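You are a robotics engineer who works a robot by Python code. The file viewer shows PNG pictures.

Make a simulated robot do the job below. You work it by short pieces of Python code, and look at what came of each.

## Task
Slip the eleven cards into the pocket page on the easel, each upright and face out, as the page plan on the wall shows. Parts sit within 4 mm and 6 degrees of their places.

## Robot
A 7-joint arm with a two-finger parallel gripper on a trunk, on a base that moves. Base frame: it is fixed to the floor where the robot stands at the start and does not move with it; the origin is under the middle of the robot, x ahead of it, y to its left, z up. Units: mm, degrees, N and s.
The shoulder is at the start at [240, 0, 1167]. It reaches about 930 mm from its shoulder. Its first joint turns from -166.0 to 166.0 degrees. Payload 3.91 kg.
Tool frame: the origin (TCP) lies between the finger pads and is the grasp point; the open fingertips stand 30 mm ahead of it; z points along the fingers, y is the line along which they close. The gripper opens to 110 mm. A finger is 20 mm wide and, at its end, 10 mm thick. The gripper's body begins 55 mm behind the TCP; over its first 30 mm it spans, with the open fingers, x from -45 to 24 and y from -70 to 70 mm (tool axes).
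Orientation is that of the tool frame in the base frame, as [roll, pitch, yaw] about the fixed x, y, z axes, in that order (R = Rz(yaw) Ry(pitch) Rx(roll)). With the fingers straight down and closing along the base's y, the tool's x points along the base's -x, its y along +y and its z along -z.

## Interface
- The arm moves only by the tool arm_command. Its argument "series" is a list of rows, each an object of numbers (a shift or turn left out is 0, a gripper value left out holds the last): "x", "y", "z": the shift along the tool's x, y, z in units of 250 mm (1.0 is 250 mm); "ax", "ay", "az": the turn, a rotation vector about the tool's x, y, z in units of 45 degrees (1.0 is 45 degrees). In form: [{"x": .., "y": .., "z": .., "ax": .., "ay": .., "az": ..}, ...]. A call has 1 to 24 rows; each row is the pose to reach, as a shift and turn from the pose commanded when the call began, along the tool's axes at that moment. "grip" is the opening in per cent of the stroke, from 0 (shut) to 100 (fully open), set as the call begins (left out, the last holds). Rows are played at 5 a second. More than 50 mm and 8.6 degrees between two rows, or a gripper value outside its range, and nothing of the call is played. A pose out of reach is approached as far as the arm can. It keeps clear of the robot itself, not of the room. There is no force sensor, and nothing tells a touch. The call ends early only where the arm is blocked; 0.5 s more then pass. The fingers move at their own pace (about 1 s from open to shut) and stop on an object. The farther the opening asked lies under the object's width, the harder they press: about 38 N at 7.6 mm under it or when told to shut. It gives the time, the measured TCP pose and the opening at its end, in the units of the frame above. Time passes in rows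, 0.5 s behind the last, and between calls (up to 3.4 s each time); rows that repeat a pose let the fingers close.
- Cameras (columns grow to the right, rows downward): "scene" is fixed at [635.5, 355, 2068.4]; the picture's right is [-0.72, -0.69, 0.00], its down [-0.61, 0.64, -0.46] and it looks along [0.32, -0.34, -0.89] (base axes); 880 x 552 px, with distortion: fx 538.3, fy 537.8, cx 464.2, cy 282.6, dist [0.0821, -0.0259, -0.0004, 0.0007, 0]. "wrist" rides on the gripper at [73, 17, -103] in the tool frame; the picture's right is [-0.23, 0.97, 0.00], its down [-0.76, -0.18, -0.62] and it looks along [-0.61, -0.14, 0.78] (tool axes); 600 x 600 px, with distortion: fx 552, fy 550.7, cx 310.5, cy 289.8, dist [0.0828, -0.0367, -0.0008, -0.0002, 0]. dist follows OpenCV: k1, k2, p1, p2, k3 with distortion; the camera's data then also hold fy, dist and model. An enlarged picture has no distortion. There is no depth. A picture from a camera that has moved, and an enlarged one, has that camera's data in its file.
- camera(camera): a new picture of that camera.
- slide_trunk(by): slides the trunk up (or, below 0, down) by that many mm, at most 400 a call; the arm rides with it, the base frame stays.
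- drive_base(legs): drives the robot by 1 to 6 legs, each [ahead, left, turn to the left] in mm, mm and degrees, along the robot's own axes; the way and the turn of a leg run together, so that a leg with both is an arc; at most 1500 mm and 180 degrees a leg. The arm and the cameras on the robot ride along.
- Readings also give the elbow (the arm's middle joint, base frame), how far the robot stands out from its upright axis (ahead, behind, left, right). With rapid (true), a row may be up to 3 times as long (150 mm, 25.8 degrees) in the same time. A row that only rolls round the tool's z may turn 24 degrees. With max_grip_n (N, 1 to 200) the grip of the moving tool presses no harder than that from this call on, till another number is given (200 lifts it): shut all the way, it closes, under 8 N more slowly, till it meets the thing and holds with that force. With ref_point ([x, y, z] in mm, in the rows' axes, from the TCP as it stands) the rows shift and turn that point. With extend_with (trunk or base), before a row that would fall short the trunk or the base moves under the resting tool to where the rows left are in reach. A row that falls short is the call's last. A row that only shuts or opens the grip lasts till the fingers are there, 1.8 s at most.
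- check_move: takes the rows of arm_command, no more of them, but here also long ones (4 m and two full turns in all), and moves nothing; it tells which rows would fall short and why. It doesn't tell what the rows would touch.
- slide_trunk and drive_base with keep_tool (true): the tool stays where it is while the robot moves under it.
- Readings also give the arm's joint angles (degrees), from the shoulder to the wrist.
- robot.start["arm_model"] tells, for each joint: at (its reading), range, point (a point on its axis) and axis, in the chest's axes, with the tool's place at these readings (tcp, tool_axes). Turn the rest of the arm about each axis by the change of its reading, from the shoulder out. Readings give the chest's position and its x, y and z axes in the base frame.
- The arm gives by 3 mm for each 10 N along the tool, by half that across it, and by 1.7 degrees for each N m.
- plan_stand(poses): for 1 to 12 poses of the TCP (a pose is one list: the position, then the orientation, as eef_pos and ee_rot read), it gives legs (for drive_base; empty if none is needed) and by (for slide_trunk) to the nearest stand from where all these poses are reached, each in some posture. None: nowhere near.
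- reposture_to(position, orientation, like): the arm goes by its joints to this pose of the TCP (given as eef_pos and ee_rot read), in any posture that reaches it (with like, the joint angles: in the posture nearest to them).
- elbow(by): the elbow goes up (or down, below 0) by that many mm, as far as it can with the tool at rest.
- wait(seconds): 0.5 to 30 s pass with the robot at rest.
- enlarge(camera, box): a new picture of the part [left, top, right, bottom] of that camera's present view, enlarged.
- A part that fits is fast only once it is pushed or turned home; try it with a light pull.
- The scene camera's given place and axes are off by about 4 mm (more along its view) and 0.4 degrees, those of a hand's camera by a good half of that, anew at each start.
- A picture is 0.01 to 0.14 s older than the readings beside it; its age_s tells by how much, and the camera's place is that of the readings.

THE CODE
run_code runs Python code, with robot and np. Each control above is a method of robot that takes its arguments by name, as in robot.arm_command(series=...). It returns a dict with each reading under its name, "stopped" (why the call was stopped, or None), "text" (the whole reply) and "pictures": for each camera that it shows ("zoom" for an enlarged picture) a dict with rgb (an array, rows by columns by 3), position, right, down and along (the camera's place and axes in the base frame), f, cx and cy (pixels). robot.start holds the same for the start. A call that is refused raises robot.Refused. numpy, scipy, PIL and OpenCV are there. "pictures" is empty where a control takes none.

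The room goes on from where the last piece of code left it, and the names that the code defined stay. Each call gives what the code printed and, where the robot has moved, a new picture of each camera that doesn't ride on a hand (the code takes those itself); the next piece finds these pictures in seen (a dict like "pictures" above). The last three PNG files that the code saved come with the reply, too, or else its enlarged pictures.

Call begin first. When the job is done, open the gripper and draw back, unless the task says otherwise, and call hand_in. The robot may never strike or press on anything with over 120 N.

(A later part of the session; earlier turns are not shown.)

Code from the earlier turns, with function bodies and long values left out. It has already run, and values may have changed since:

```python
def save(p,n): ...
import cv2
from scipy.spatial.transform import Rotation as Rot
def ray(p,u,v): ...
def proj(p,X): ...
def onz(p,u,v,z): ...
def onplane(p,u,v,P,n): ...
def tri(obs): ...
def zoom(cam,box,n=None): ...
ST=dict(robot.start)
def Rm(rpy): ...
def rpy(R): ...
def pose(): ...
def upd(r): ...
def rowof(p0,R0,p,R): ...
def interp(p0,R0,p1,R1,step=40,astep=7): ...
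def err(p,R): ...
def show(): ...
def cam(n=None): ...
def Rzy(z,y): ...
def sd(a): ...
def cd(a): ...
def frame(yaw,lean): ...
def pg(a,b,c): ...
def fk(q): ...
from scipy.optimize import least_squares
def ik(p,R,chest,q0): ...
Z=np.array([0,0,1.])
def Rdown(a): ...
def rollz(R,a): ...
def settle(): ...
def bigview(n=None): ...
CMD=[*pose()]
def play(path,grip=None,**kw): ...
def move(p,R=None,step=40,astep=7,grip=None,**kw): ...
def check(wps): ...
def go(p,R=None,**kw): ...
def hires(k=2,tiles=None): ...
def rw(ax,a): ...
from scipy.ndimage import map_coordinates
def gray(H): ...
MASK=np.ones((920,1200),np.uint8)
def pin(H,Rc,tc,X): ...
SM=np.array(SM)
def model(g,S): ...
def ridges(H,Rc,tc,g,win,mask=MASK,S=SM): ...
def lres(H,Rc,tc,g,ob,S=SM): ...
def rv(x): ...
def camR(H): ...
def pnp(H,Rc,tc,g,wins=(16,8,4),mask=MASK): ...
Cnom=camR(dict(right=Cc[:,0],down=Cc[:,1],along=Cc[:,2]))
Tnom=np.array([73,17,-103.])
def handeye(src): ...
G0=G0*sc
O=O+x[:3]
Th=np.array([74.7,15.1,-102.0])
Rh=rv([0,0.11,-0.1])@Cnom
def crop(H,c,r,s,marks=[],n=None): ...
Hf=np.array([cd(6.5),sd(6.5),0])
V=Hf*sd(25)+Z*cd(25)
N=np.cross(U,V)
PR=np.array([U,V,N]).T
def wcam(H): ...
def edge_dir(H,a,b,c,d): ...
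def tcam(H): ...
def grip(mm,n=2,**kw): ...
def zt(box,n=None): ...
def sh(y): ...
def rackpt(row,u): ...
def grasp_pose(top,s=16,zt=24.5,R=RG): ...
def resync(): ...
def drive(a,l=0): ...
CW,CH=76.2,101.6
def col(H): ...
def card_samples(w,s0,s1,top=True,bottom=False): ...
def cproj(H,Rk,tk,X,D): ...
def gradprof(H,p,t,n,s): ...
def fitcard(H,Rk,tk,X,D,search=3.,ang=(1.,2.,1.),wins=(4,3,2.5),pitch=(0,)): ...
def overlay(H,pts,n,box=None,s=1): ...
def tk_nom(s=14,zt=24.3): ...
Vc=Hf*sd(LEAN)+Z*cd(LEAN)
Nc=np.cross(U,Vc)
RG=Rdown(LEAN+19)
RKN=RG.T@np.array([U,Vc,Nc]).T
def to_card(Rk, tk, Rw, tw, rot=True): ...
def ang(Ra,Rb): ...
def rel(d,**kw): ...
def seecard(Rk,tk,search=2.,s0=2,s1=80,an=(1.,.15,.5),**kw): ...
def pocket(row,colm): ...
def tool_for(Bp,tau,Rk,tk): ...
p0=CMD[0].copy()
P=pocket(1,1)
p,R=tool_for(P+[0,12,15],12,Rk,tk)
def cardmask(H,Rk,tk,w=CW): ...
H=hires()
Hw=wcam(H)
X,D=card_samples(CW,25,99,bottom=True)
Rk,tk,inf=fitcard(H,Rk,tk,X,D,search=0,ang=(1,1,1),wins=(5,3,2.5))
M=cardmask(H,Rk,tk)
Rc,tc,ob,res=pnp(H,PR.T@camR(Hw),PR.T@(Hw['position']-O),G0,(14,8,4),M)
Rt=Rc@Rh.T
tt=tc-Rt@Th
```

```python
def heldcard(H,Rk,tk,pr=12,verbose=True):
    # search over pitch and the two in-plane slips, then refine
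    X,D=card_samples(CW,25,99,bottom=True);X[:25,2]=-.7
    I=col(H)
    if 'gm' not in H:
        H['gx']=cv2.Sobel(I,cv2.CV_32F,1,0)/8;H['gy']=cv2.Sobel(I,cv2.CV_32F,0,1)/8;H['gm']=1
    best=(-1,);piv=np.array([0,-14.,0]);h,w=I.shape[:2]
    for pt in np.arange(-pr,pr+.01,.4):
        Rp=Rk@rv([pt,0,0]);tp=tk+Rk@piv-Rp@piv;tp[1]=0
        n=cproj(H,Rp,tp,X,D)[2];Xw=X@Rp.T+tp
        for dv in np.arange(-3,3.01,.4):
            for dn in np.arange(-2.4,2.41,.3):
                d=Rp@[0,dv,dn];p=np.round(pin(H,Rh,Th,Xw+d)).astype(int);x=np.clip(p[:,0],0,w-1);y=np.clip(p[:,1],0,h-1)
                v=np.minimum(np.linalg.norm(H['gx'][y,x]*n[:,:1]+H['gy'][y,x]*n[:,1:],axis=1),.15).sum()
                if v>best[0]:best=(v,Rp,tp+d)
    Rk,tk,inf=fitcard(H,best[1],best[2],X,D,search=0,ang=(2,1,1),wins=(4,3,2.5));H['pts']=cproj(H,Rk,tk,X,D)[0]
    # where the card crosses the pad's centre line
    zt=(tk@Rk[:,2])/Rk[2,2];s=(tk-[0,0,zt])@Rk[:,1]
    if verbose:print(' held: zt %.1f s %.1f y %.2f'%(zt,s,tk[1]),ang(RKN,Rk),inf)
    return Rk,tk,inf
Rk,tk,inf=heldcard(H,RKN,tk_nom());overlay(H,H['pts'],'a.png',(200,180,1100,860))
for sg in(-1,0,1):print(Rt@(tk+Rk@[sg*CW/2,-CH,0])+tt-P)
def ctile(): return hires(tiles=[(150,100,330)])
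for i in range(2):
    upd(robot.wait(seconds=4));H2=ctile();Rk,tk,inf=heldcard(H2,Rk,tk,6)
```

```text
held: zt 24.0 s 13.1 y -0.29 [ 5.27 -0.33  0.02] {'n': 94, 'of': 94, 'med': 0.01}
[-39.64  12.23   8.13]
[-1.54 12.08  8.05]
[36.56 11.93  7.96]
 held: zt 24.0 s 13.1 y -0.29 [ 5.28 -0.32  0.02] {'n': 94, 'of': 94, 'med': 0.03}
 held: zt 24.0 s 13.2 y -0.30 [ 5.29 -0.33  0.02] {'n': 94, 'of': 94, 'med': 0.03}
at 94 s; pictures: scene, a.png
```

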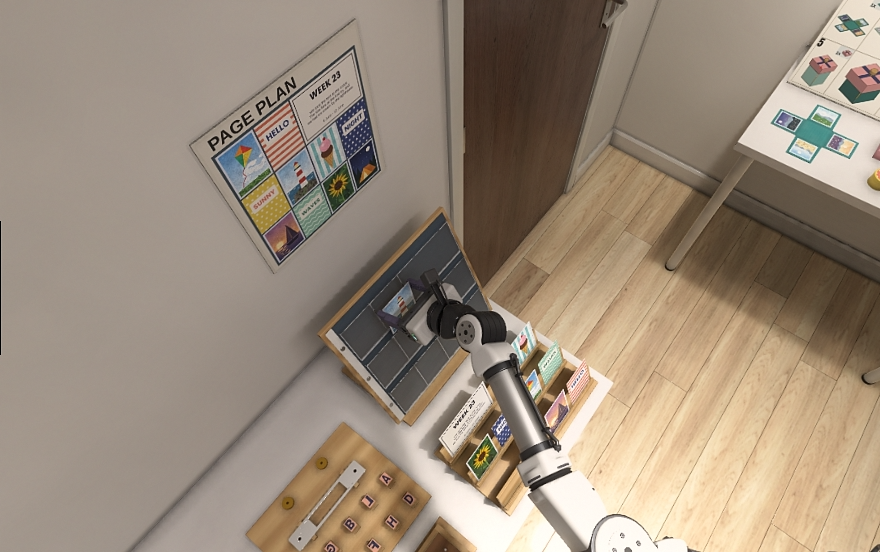

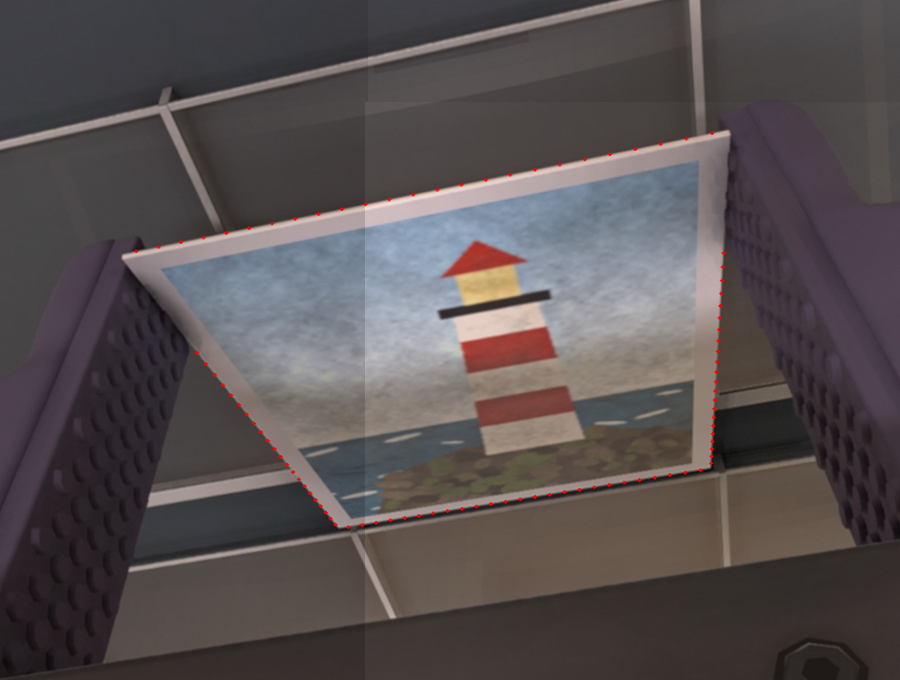

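```python
SD=[]
for j in range(3):
    for i in range(5):
        if (j,i)!=(0,3):
            for s in np.linspace(.04,.94,24):SD.append((0,j,i,s))
    for i in range(4):
        for s in np.linspace(.07,.93,13):SD.append((1,j,i,s));SD.append((2,j,i,s))
SD=np.array(SD)
def pnp2(H,Rc,tc,mask,wins=(12,7,4),S=None):
    S=SD if S is None else S
    R0,t0=Rc,tc
    for win in wins:
        ob=ridges(H,Rc,tc,G0,win*H['k']/2,mask,S)
        X,_=model(G0,S[ob[:,0].astype(int)]);z=((X-tc)@Rc)[:,2];w=ob[:,3]*z/H['f'];k=S[ob[:,0].astype(int),0]
        ob=ob[np.where(k==0,(w>1.1)&(w<1.9),np.where(k==1,(w>.6)&(w<1.6),(w>1.5)&(w<3.8)))]
        s=least_squares(lambda x:np.r_[lres(H,rv(x[3:])@Rc,tc+x[:3],G0,ob,S),(tc+x[:3]-t0)*.15,ang(R0,rv(x[3:])@Rc)*2],np.zeros(6),loss='cauchy',f_scale=max(.5,win/6))
        Rc,tc=rv(s.x[3:])@Rc,tc+s.x[:3]
    return Rc,tc,ob,lres(H,Rc,tc,G0,ob,S)
K=dict(Rk=Rk,tk=tk)
def look(P,n='a.png',pr=4,fit=True):
    H=hires();Hw=wcam(H)
    if fit: K['Rk'],K['tk'],inf=heldcard(H,K['Rk'],K['tk'],pr)
    Rk,tk=K['Rk'],K['tk'];M=cardmask(H,Rk,tk)
    R0,t0=PR.T@camR(Hw),PR.T@(Hw['position']-O)
    Rc,tc,ob,res=pnp2(H,R0,t0,M);k=SD[ob[:,0].astype(int),0];g=abs(res)<.7
    print(' page: inl',[int((g&(k==i)).sum()) for i in range(3)],'of',len(ob),'med %.2f'%np.median(abs(res)),'d',tc-t0,ang(R0,Rc))
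    Rt=Rc@Rh.T;tt=tc-Rt@Th;K['Rt'],K['tt']=Rt,tt;K['cmd']=(CMD[0].copy(),CMD[1].copy());K['H']=H
    Bc=[Rt@(tk+Rk@[sg*CW/2,-CH,0])+tt-P for sg in(-1,0,1)]
    ft=min((Rt@[9.7,y,28.5]+tt)[2] for y in(-48,48))
    print(' foot L',Bc[0],'C',Bc[1],'R',Bc[2],'rot',ang(np.eye(3),Rt@Rk),'finger c %.1f'%ft);K['B']=Bc[1];K['rot']=ang(np.eye(3),Rt@Rk)
    if n:overlay(H,np.r_[ob[g,1:3],H.get('pts',np.zeros((0,2)))],n)
def target(Bp,tau):
    Rk,tk=K['Rk'],K['tk'];Rt2=rv([tau,0,0])@Rk.T;tt2=Bp-Rt2@(tk-Rk[:,1]*CH)
    p0,R0=K['cmd'];return p0+R0@K['Rt'].T@(tt2-K['tt']),R0@K['Rt'].T@Rt2
def smooth(p,R=None,v=20,w=3,**kw):
    # eased straight move; v mm and w degrees per row at the peak
    p=np.array(p,float);R=CMD[1] if R is None else R;p0,R0=CMD;r=Rot.from_matrix(R0.T@R).as_rotvec()
    n=max(2,int(np.ceil(1.57*max(np.linalg.norm(p-p0)/v,np.degrees(np.linalg.norm(r))/w))))
    if n>24 and 1.57*max(np.linalg.norm(p-p0)/45,np.degrees(np.linalg.norm(r))/8)<24:n=24
    f=(1-np.cos(np.pi*np.arange(1,n+1)/n))/2
    t=check([(p,R)])
    if 'every row is in reach' not in t: raise RuntimeError(t)
    return play([(p0+(p-p0)*a,R0@Rot.from_rotvec(r*a).as_matrix()) for a in f],**kw)
look(P,None)
smooth(*target(P+[0,7,1],11.5),v=3,w=1.2);settle();look(P)
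```

```text
held: zt 24.0 s 13.1 y -0.28 [ 5.28 -0.32  0.01] {'n': 94, 'of': 94, 'med': 0.02}
 page: inl [27, 40, 7] of 74 med 0.14 d [-0.13 -1.67  0.89] [-0.07 -0.06  0.1 ]
 foot L [-39.62  12.31   8.21] C [-1.52 12.16  8.13] R [36.57 12.01  8.04] rot [17.64  0.09 -0.24] finger c 29.0
 held: zt 24.0 s 13.1 y -0.33 [ 5.29 -0.35  0.05] {'n': 93, 'of': 94, 'med': 0.01}
 page: inl [11, 44, 7] of 63 med 0.28 d [ 0.23 -0.91  0.84] [-0.   -0.05  0.04]
 foot L [-36.6    8.81  -1.3 ] C [ 1.49  9.06 -1.17] R [39.59  9.32 -1.04] rot [11.59 -0.16  0.4 ] finger c 10.0
at 97 s; pictures: scene, a.png
```

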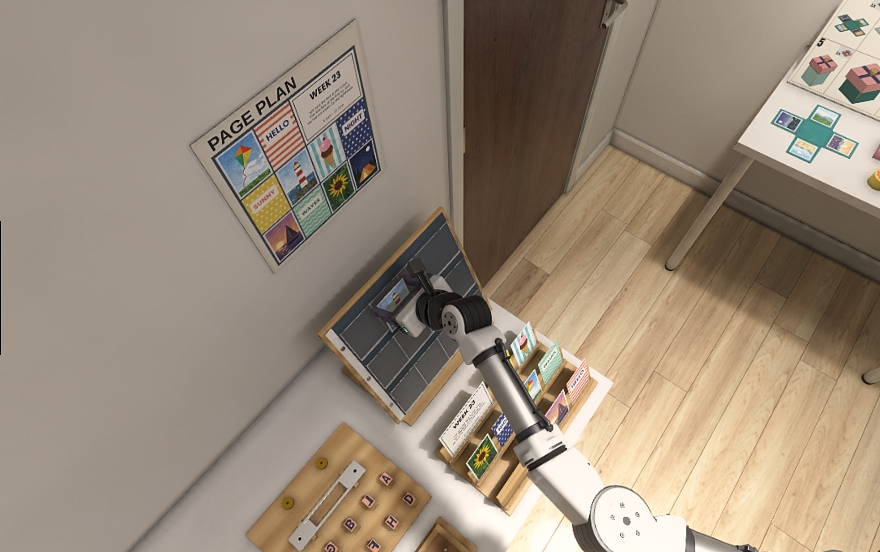

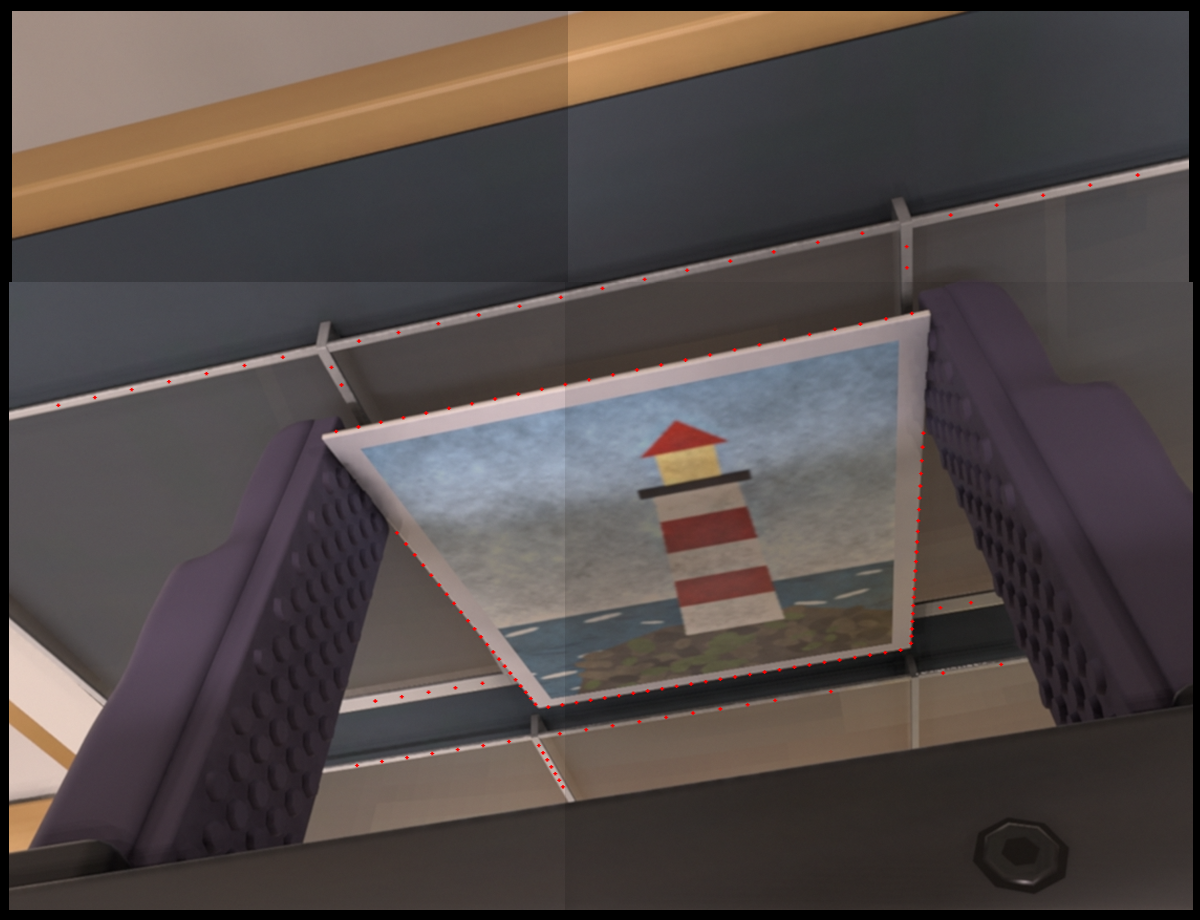

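```python
import inspect
def ridges(H,Rc,tc,g,win,mask=MASK,S=SM):
    X,D=model(g,S);uv=pin(H,Rc,tc,X);uv2=pin(H,Rc,tc,X+D);G=gray(H);out=[];k=H['k'];zz=((X-tc)@Rc)[:,2]
    for n_,(p,q) in enumerate(zip(uv,uv2)):
        x,y=int(p[0]*2/k),int(p[1]*2/k)
        if zz[n_]<20 or not(0<=x<1200 and 0<=y<920) or not mask[y,x]:continue
        t=(q-p)/np.linalg.norm(q-p);nn=np.array([-t[1],t[0]])
        w_=win+(2.2 if S[n_,0]==2 else 1.0)*H['f']/zz[n_]
        s=np.arange(-w_,w_+.01,.25)
        pr=np.mean([map_coordinates(G,[p[1]+s*nn[1]+e*t[1],p[0]+s*nn[0]+e*t[0]],order=1) for e in(-3,-1.5,0,1.5,3)],0)
        m=pr.argmax()
        if m==0 or m==len(s)-1:continue
        l1,l2=pr[:m].min(),pr[m:].min()
        if pr[m]<1.1*max(l1,l2)+4:continue
        t1,t2=l1+.6*(pr[m]-l1),l2+.6*(pr[m]-l2);a=m;b=m
        while a>0 and pr[a]>t1:a-=1
        while b<len(s)-1 and pr[b]>t2:b+=1
        if a==0 or b==len(s)-1:continue
        sa=s[a]+.25*(t1-pr[a])/(pr[a+1]-pr[a]);sb=s[b]-.25*(t2-pr[b])/(pr[b-1]-pr[b])
        out.append((n_,*(p+nn*(sa+sb)/2),sb-sa))
    return np.array(out)
settle();look(P,None)
smooth(*target(P+[0,4,-2.5],11.5),v=2,w=1.2);settle();look(P,None);show()
zoom('wrist',[240,250,490,400],'b.png');
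```

```text
held: zt 24.0 s 13.1 y -0.33 [ 5.29 -0.35  0.05] {'n': 93, 'of': 94, 'med': 0.03}
 page: inl [18, 48, 7] of 74 med 0.22 d [ 0.25 -0.9   0.85] [-0.01 -0.05  0.05]
 foot L [-36.68   8.8   -1.28] C [ 1.42  9.05 -1.15] R [39.52  9.3  -1.02] rot [11.58 -0.16  0.4 ] finger c 10.0
 held: zt 24.0 s 13.1 y -0.31 [ 5.28 -0.34  0.02] {'n': 94, 'of': 94, 'med': 0.02}
 page: inl [23, 47, 7] of 77 med 0.18 d [0.35 0.42 0.22] [-0.1  -0.03  0.1 ]
 foot L [-37.7    4.    -2.55] C [ 0.4   3.81 -2.64] R [38.5   3.63 -2.72] rot [11.66  0.1  -0.29] finger c 8.4
{'clock': 99.1, 'eef_pos': [1034.9, 111.5, 1138.8], 'ee_rot': [-179.4, -52.4, 6.3], 'opening': 75.8, 'joint angles': [-34.5, 100.8, 93.9, 52.6, -73.6, -47.3, 145.1], 'elbow': [522.4, 169.7, 1236.0], 'trunk travel left (down, up)': [-684.0, -1.0], 'robot x, y, heading': [-30.6, -2.7, -0.2]}
at 99 s; pictures: scene, b.png
```

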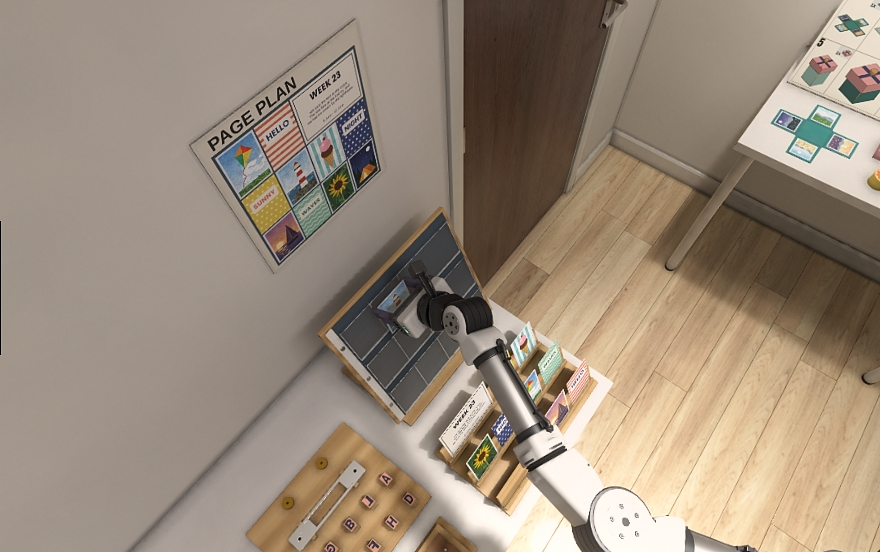

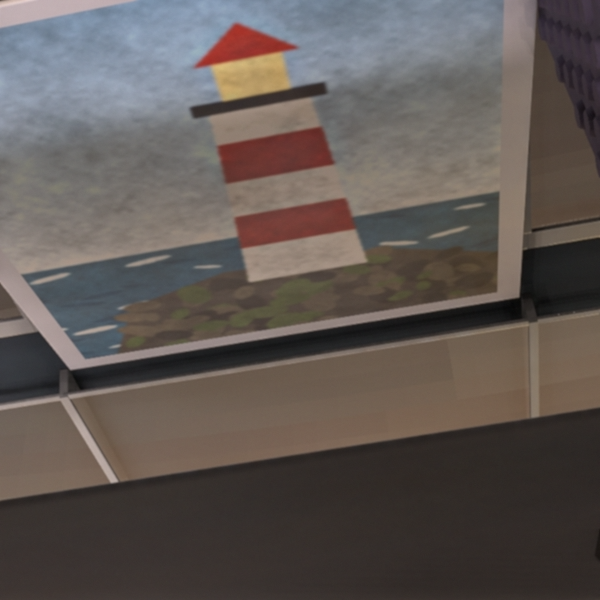

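```python
smooth(*target(P+[0,-5,-3.2],11.5),v=2,w=1.2);settle();look(P,None)
zoom('wrist',[240,250,490,400],'b.png');
```

```text
held: zt 23.9 s 13.1 y -0.31 [ 5.36 -0.32  0.03] {'n': 92, 'of': 94, 'med': 0.03}
 page: inl [34, 31, 5] of 71 med 0.20 d [-0.03 -0.2  -1.06] [-0.04  0.07  0.12]
 foot L [-38.04  -4.83  -2.11] C [ 0.06 -4.88 -2.12] R [38.16 -4.92 -2.13] rot [11.38  0.01 -0.06] finger c 8.4
at 101 s; pictures: scene, b.png
```

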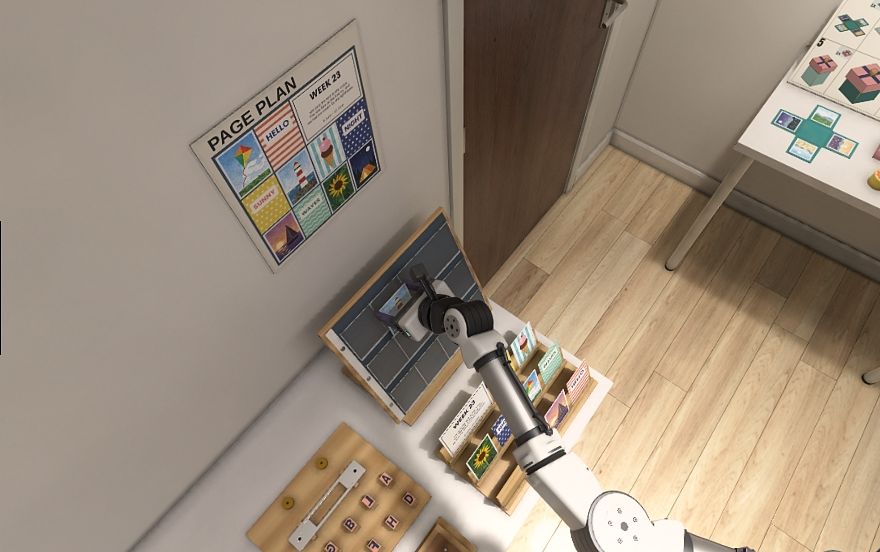

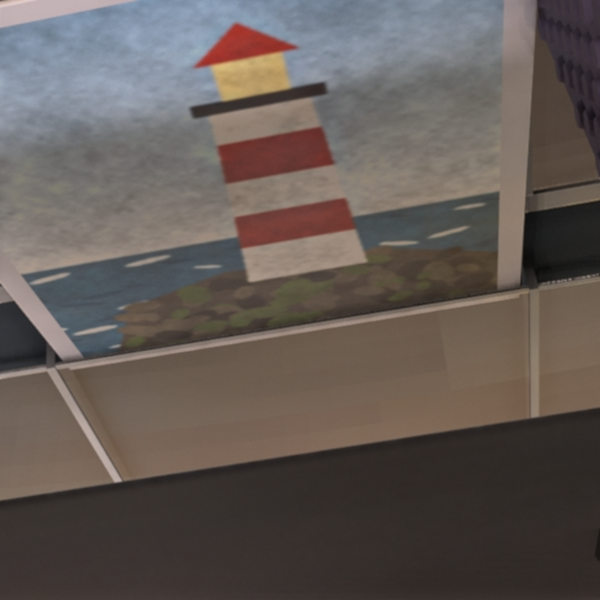

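```python
def heldcard(H,Rk,tk,pr=12,verbose=True):
    ins=K.get('ins',0)
    X,D=card_samples(CW,25,99-ins,bottom=ins==0);X[:25,2]=-.7
    I=col(H)
    if 'gm' not in H:
        H['gx']=cv2.Sobel(I,cv2.CV_32F,1,0)/8;H['gy']=cv2.Sobel(I,cv2.CV_32F,0,1)/8;H['gm']=1
    best=(-1,);piv=np.array([0,-14.,0]);h,w=I.shape[:2];q=3 if pr>5 else 1.2
    for pt in np.arange(-pr,pr+.01,.4):
        Rp=Rk@rv([pt,0,0]);tp=tk+Rk@piv-Rp@piv
        n=cproj(H,Rp,tp,X,D)[2];Xw=X@Rp.T+tp
        for dv in np.arange(-q,q+.01,.4):
            for dn in np.arange(-q*.75,q*.75+.01,.3):
                d=Rp@[0,dv,dn];p=np.round(pin(H,Rh,Th,Xw+d)).astype(int);x=np.clip(p[:,0],0,w-1);y=np.clip(p[:,1],0,h-1)
                v=np.minimum(np.linalg.norm(H['gx'][y,x]*n[:,:1]+H['gy'][y,x]*n[:,1:],axis=1),.15).sum()
                if v>best[0]:best=(v,Rp,tp+d)
    Rk,tk,inf=fitcard(H,best[1],best[2],X,D,search=0,ang=(2,.5,1),wins=(4,3,2.5));H['pts']=cproj(H,Rk,tk,X,D)[0]
    zt=(tk@Rk[:,2])/Rk[2,2];s=(tk-[0,0,zt])@Rk[:,1]
    if verbose:print(' held: zt %.1f s %.1f y %.2f'%(zt,s,tk[1]),ang(RKN,Rk),inf)
    return Rk,tk,inf
smooth(*target(P+[0,-19,-3.9],9.5),v=2.5,w=1.2);settle();K['ins']=24;look(P,'a.png')
```

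```text
held: zt 24.1 s 12.9 y -0.35 [ 5.29 -0.36  0.07] {'n': 69, 'of': 69, 'med': 0.05}
 page: inl [48, 22, 3] of 74 med 0.17 d [ 1.49 -0.95  1.39] [-0.09  0.03  0.03]
 foot L [-38.37 -19.85  -4.4 ] C [ -0.27 -19.77  -4.32] R [ 37.83 -19.7   -4.24] rot [ 9.51 -0.11  0.12] finger c 3.4
at 104 s; pictures: scene, a.png
```

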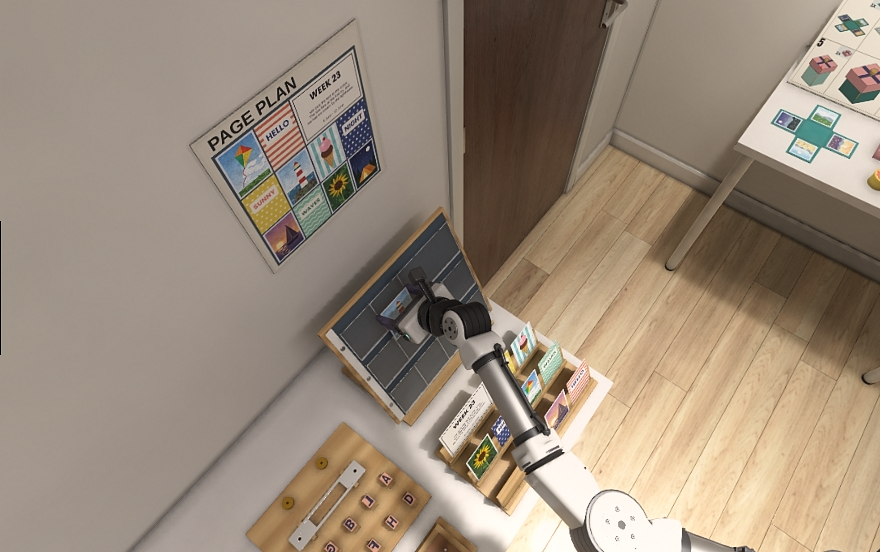

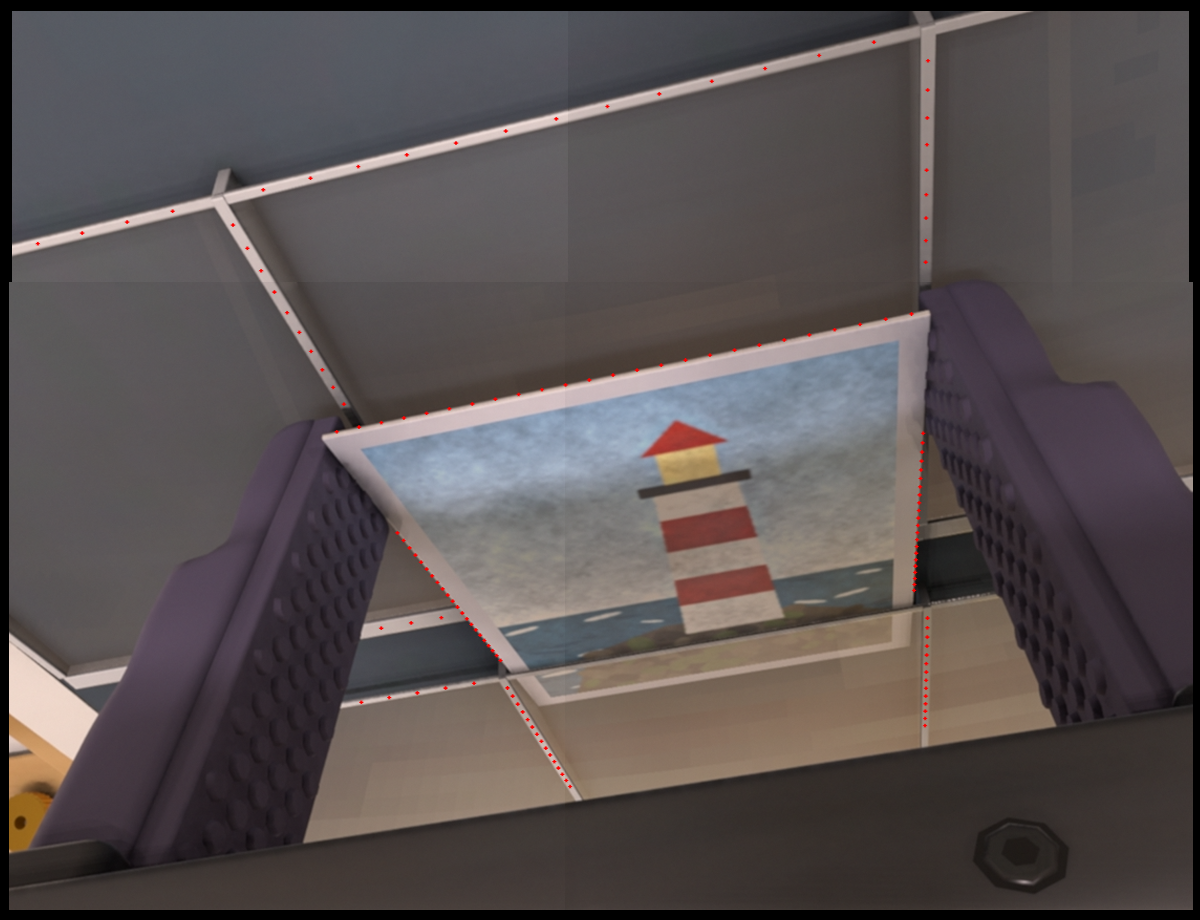

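```python
grip(84,6);settle();print(ST['opening']);cam('a.png')
smooth(CMD[0]+N*70-V*25,v=20);settle();H=hires();save(H,'b.png')
```

```text
83.9
at 108 s; pictures: scene, a.png, b.png
```

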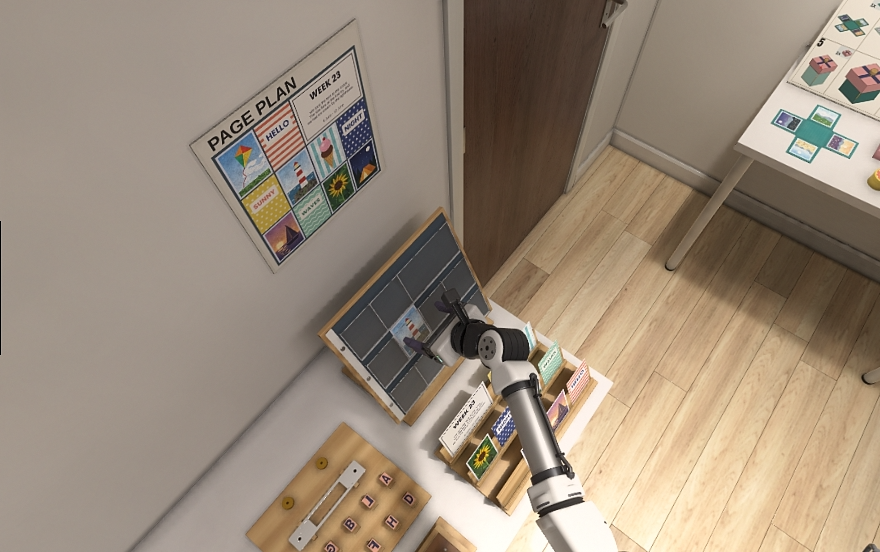

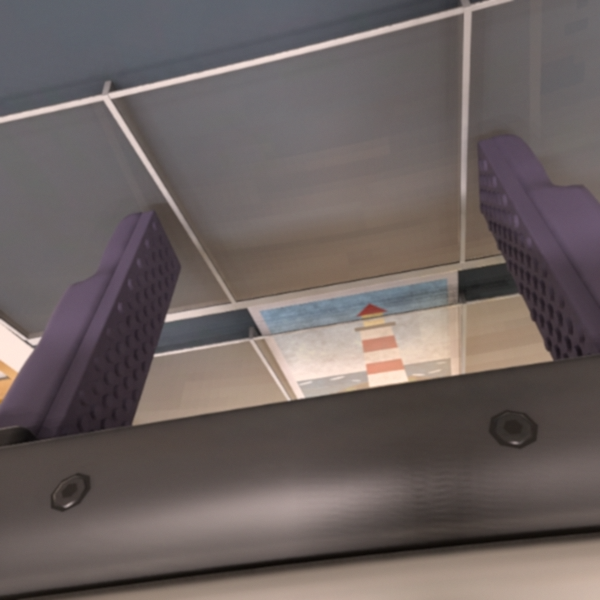

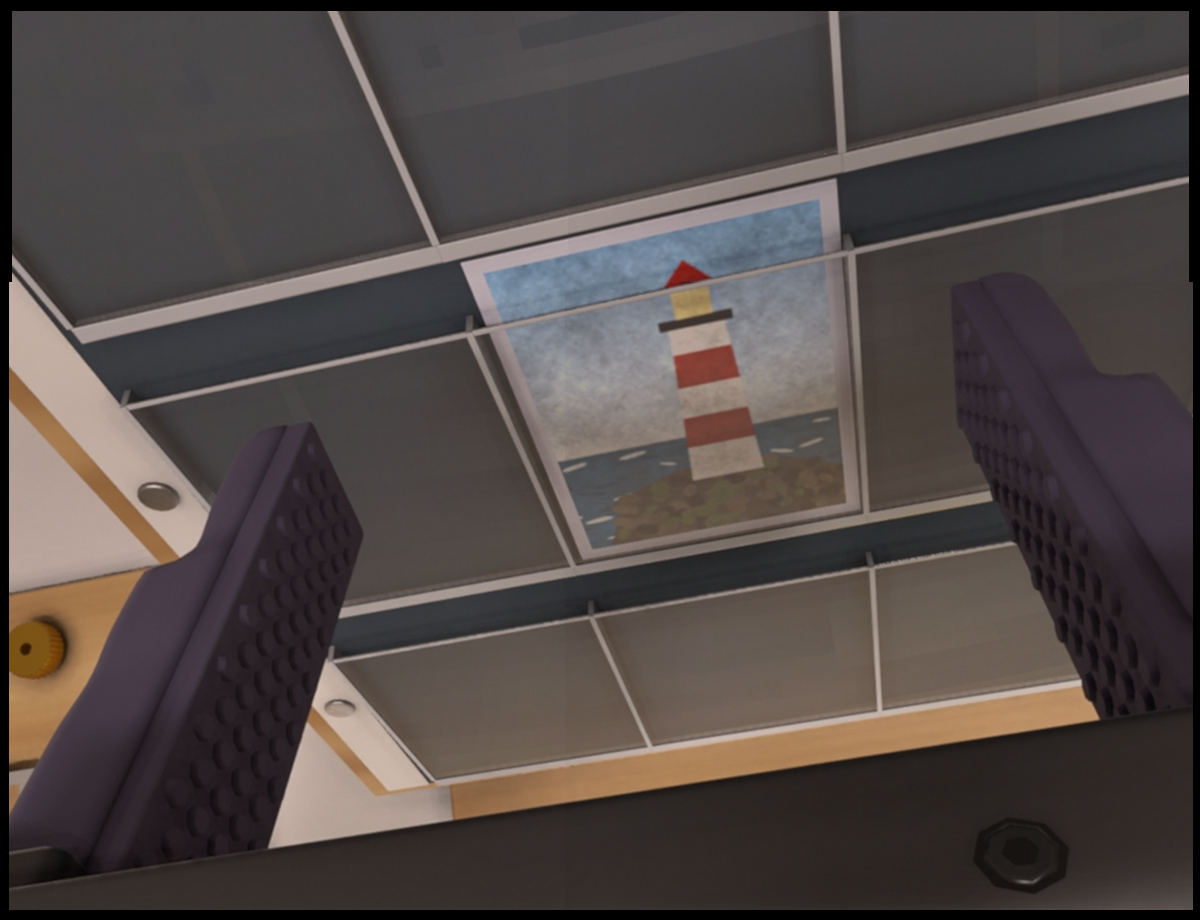

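```python
Hw=wcam(H);Rc,tc,ob,res=pnp2(H,PR.T@camR(Hw),PR.T@(Hw['position']-O),MASK)
pc=dict(H,position=tc,right=Rc[:,0],down=Rc[:,1],along=Rc[:,2])
for uv in[(461,264),(836,180)]:print(onz(pc,*uv,-4.6)-P)
def pregrasp(row,u,op=79.4,n='a.png'):
    top=rackpt(row,u);p=grasp_pose(top,14,24.3,RG)-RG[:,2]*23
    hi=p+Z*90+Hf*10
    t=check([(hi,RG),(p,RG)]);assert 'every row' in t,t
    grip(90,1,max_grip_n=8)
    smooth(hi,RG,v=45,w=7);grip(op,1);smooth(p,RG,v=25);settle();show()
    H=hires();X,D=card_samples(CW,2,80);X[:25,2]=-.7
    Rk,tk,inf=fitcard(H,RKN,tk_nom()+[0,0,22],X,D,search=4.3,ang=(.7,.15,.5));K.update(Rk=Rk,tk=tk,ins=0,H=H)
    print(' card',tk-tk_nom(),ang(RKN,Rk),inf)
    # ruler along the top edge's line: ticks at gaps of 10, 12, 14, 16 mm
    T=np.array([[sg*(CW/2+g),b,0] for sg in(-1,1) for g in(10,12,14,16) for b in(1.5,2.5)])@Rk.T+tk
    overlay(H,np.r_[cproj(H,Rk,tk,X,D)[0],pin(H,Rh,Th,T)],n,(150,100,1150,750))
def gap(u,v):
    nb=onplane(tcam(K['H']),u+150,v+100,K['tk'],K['Rk'][:,2]);d=K['Rk'].T@(nb-K['tk']);print('gap',abs(d[0])-CW/2,d);return abs(d[0])-CW/2
pregrasp(0,0.4)
```

```text
[-37.13  13.92  -4.6 ]
[38.83 13.89 -4.6 ]
{'clock': 114.7, 'eef_pos': [659.2, 72.6, 928.4], 'ee_rot': [-180.0, -50.8, 6.3], 'opening': 79.8, 'joint angles': [-78.4, 92.2, 112.6, 139.6, -20.0, -64.1, 89.9], 'elbow': [313.3, 344.1, 1167.7], 'trunk travel left (down, up)': [-684.0, -1.0], 'robot x, y, heading': [-30.6, -2.7, -0.2]}
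 card [-0.37 -2.06 20.93] [-0.02  0.17  0.13] {'n': 65, 'of': 69, 'med': 0.24}
at 115 s; pictures: scene, a.png
```

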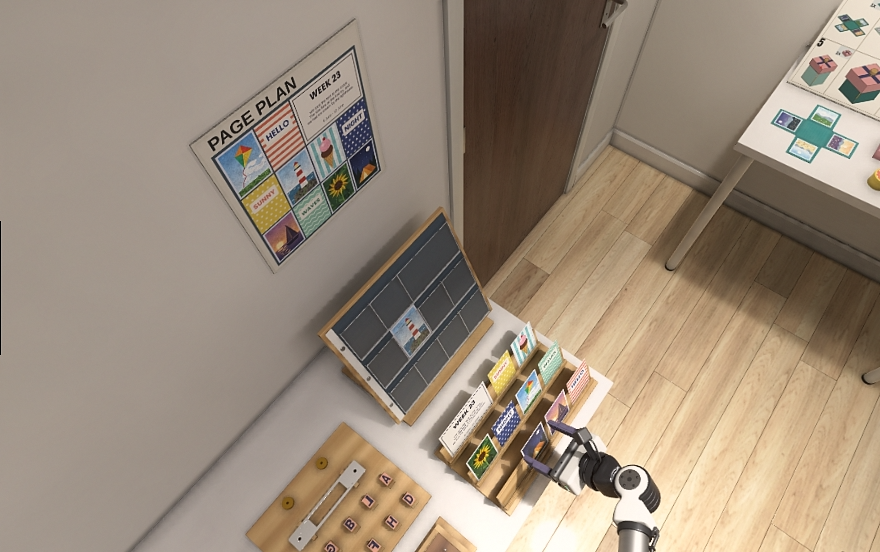

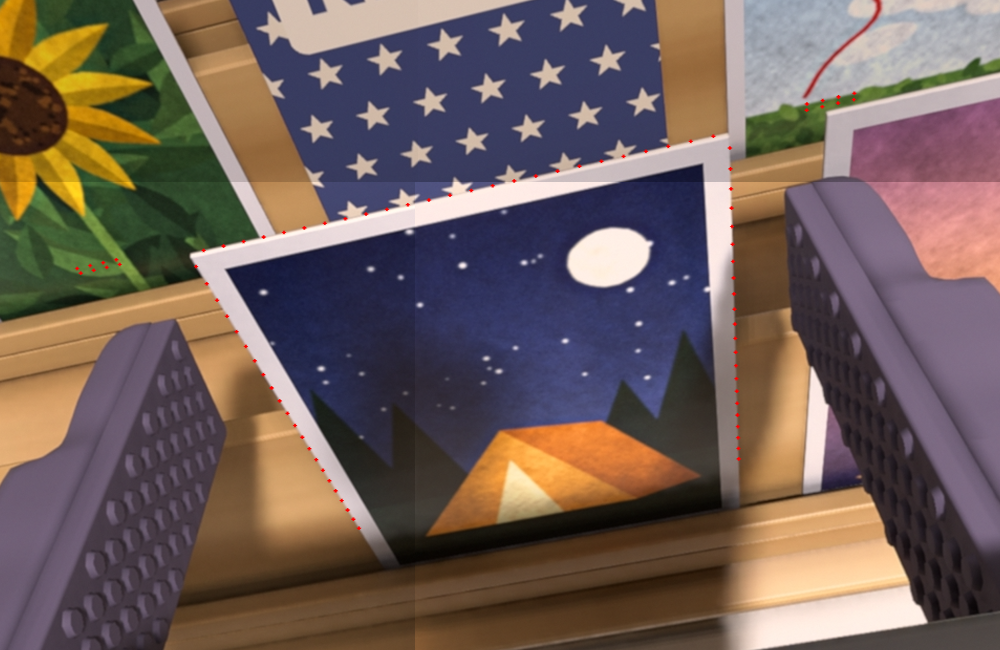

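```python
def grasp(side,g,zt=23.6,force=8):
    # side: +1 neighbour on the right, -1 on the left, 0 none; g: gap
    op=ST['opening'];y=side*(op/2+5.15-(CW/2+g/2));Rk,tk=K['Rk'],K['tk'];T0=tk_nom(14,zt)
    for i in range(4):
        p,R=to_card(Rk,tk,RKN,T0+[0,y,9.5],rot=(i==0));smooth(p,R,v=5);settle()
        H,Rk,tk=seecard(RKN,T0+[0,y,9.5],search=2.7,s0=28)
        if abs(tk[1]-y)<.45:break
    else: raise RuntimeError('no lock')
    p,R=to_card(Rk,tk,RKN,T0+[0,y,0],rot=False);smooth(p,R,v=3);settle()
    H,Rk,tk=seecard(RKN,T0+[0,y,0],search=2.7,s0=28);K.update(Rk=Rk,tk=tk,H=H)
    d=tk-T0;dn=d@RKN[:,2]
    assert abs(dn)<1.8 and abs(d[1])<2.2 and abs(ang(RKN,Rk)).max()<1.5,(dn,d)
    rel(RKN[:,2]*dn*.8+[0,d[1]*.8,0])
    grip(71,8,max_grip_n=force);settle();print('opening',ST['opening']);assert 74.3<ST['opening']<76.6
    H,Rk,tk=seecard(RKN,T0,s0=28);K.update(Rk=Rk,tk=tk,H=H)
def lift():
    p0=CMD[0].copy();smooth(p0+Vc*22+Nc*1.2,v=7);smooth(p0+Vc*70+Nc*8+Z*75,v=22);settle()
    K['ins']=0;H=ctile();K['Rk'],K['tk'],inf=heldcard(H,K['Rk'],K['tk'],9);K['H']=H;print('opening',ST['opening'])
    assert inf['n']>55
g=gap(828,112);grasp(1,g);lift();overlay(K['H'],K['H']['pts'],'a.png',(290,200,970,860));
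```

```text
gap 12.84355295550543 [50.94  0.31 -0.  ]
 card [0.55 1.38 9.  ] [ 0.01 -0.26 -0.05] {'n': 69, 'of': 69, 'med': 0.22}
 card [-0.24  1.45  9.67] [ 0.02 -0.26 -0.07] {'n': 69, 'of': 69, 'med': 0.24}
 card [0.08 1.46 8.39] [-0.01 -0.24 -0.08] {'n': 69, 'of': 69, 'med': 0.21}
 card [0.08 1.48 8.29] [ 0.07 -0.24 -0.08] {'n': 69, 'of': 69, 'med': 0.22}
Traceback (most recent call last):
  File "code34", line 20, in <module>
    g=gap(828,112);grasp(1,g);lift();overlay(K['H'],K['H']['pts'],'a.png',(290,200,970,860));
                   ~~~~~^^^^^
  File "code34", line 8, in grasp
    else: raise RuntimeError('no lock')
          ^^^^^^^^^^^^^^^^^^^^^^^^^^^^^
RuntimeError: no lock
at 120 s; pictures: scene, 340_zoom.png, 345_zoom.png, 350_zoom.png
```

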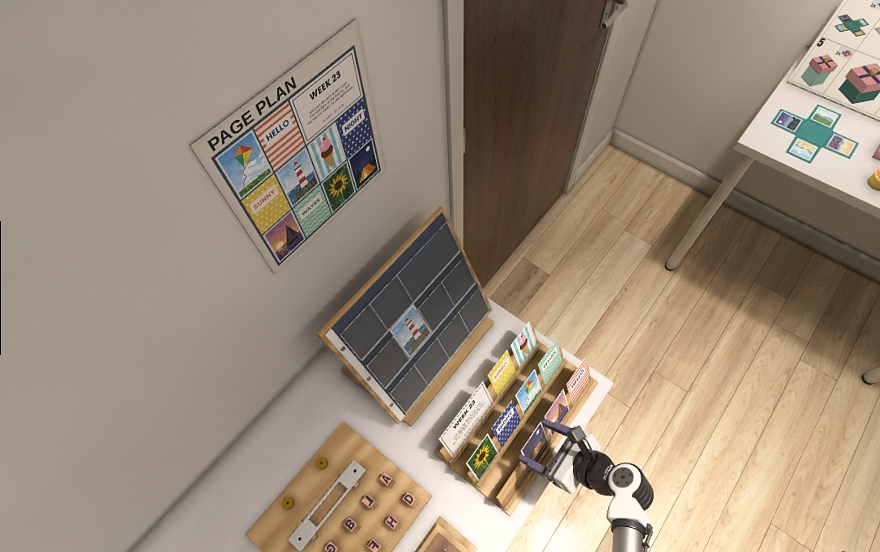

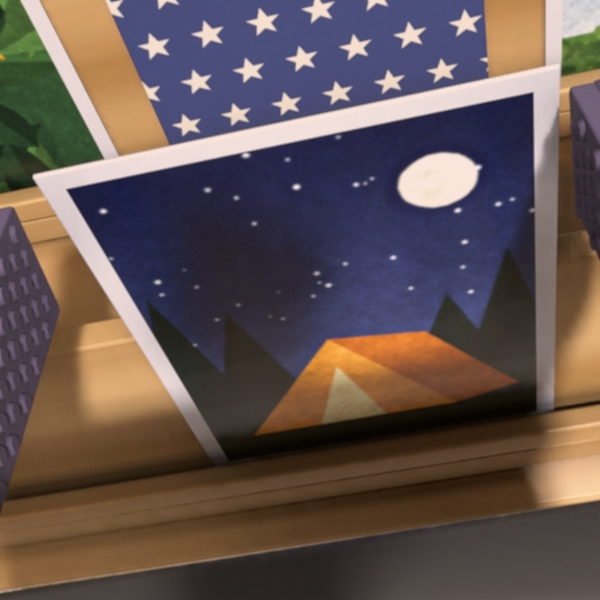

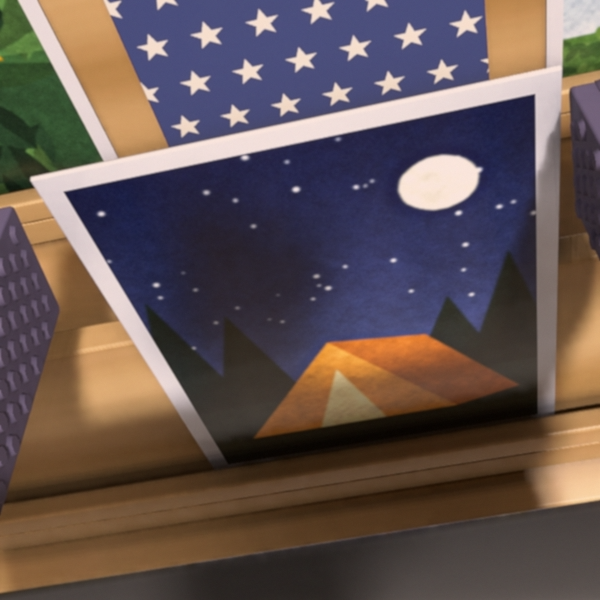

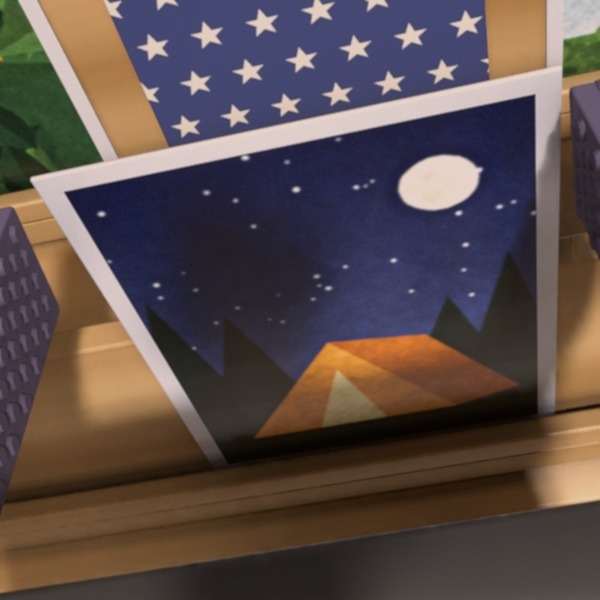

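```python
def st():
    c=cam();R=camR(c)@Cnom.T;p=c['position']-R@Tnom
    print('   cmd-cam',CMD[1].T@(CMD[0]-p),'cmd-eef',CMD[1].T@err(*CMD)[0],ST['joint angles'],ST['chest position'])
print(ST['text']);st()
Rk,tk=RKN,tk_nom()+[0,1.5,8.3]
for d in ([0,0,-6],[0,.8,0],[0,.8,0],[0,.8,0],[0,-.8,0],[0,-.8,0],[0,-.8,0]):
    rel(d,step=5);settle();print(d,end=' ');H,Rk,tk=seecard(RKN,tk-d,search=3.3,s0=28);st()
save(H,'a.png')
```

```text
clock: 119.6
eef_pos: [666.7, 75.7, 921.0]
ee_rot: [-179.8, -50.8, 6.6]
opening: 79.8
joint angles: [-77.6, 91.4, 113.2, 137.5, -19.3, -63.5, 89.8]
elbow: [318.7, 342.9, 1165.0]
trunk travel left (down, up): [-684.0, -1.0]
robot x, y, heading: [-30.6, -2.7, -0.2]
stands out: [732.0, 340.0, 414.0, 340.0]
chest position: [108.6, 0.8, 1166.3]
chest axes: [[1.0, -0.0019, 0.0], [0.0019, 1.0, 0.0], [0.0, 0.0, 1.0]]
   cmd-cam [-0.05  2.13  0.23] cmd-eef [-1.09  0.35  0.41] [-77.6, 91.4, 113.2, 137.5, -19.3, -63.5, 89.8] [108.6, 0.8, 1166.3]
[0, 0, -6]  card [-0.19  0.62 15.73] [-0.1  -0.28  0.01] {'n': 67, 'of': 69, 'med': 0.18}
   cmd-cam [0.12 0.07 1.72] cmd-eef [-0.87 -0.89  1.67] [-78.1, 91.9, 112.9, 138.7, -19.7, -64.1, 89.7] [108.6, 0.8, 1166.3]
[0, 0.8, 0]  card [-0.43 -0.07 14.99] [ 0.09 -0.2  -0.1 ] {'n': 69, 'of': 69, 'med': 0.19}
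   cmd-cam [-0.73  1.66  2.12] cmd-eef [-2.17  0.75 -0.25] [-77.9, 91.8, 112.8, 138.6, -19.7, -64.1, 89.6] [108.6, 0.8, 1166.3]
[0, 0.8, 0]  card [-0.77 -0.94 14.52] [ 0.1  -0.29 -0.06] {'n': 69, 'of': 69, 'med': 0.24}
   cmd-cam [-1.3   1.35  2.1 ] cmd-eef [-0.86  1.49  0.25] [-77.7, 91.8, 112.8, 138.5, -19.8, -64.2, 89.6] [108.6, 0.8, 1166.3]
[0, 0.8, 0]  card [-0.68 -0.79 14.34] [ 0.26 -0.15 -0.15] {'n': 69, 'of': 69, 'med': 0.08}
   cmd-cam [-1.31  2.15  2.1 ] cmd-eef [-0.8   2.4   0.32] [-77.7, 91.8, 112.8, 138.5, -19.8, -64.2, 89.6] [108.6, 0.8, 1166.3]
[0, -0.8, 0]  card [-0.13 -0.34 14.34] [ 0.14 -0.25 -0.08] {'n': 69, 'of': 69, 'med': 0.14}
   cmd-cam [-1.26  1.86  0.43] cmd-eef [-0.72  1.93  0.59] [-77.8, 91.8, 112.9, 138.5, -19.6, -64.2, 89.6] [108.6, 0.8, 1166.3]
[0, -0.8, 0]  card [-0.13 -0.31 14.36] [ 0.17 -0.21 -0.1 ] {'n': 69, 'of': 69, 'med': 0.18}
   cmd-cam [-1.26  1.06  0.43] cmd-eef [-0.72  1.13  0.59] [-77.8, 91.8, 112.9, 138.5, -19.6, -64.2, 89.6] [108.6, 0.8, 1166.3]
[0, -0.8, 0]  card [-0.09 -0.29 14.32] [ 0.22 -0.18 -0.13] {'n': 69, 'of': 69, 'med': 0.17}
   cmd-cam [-1.26  0.25  0.43] cmd-eef [-0.72  0.33  0.59] [-77.8, 91.8, 112.9, 138.5, -19.6, -64.2, 89.6] [108.6, 0.8, 1166.3]
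at 126 s; pictures: scene, a.png
```

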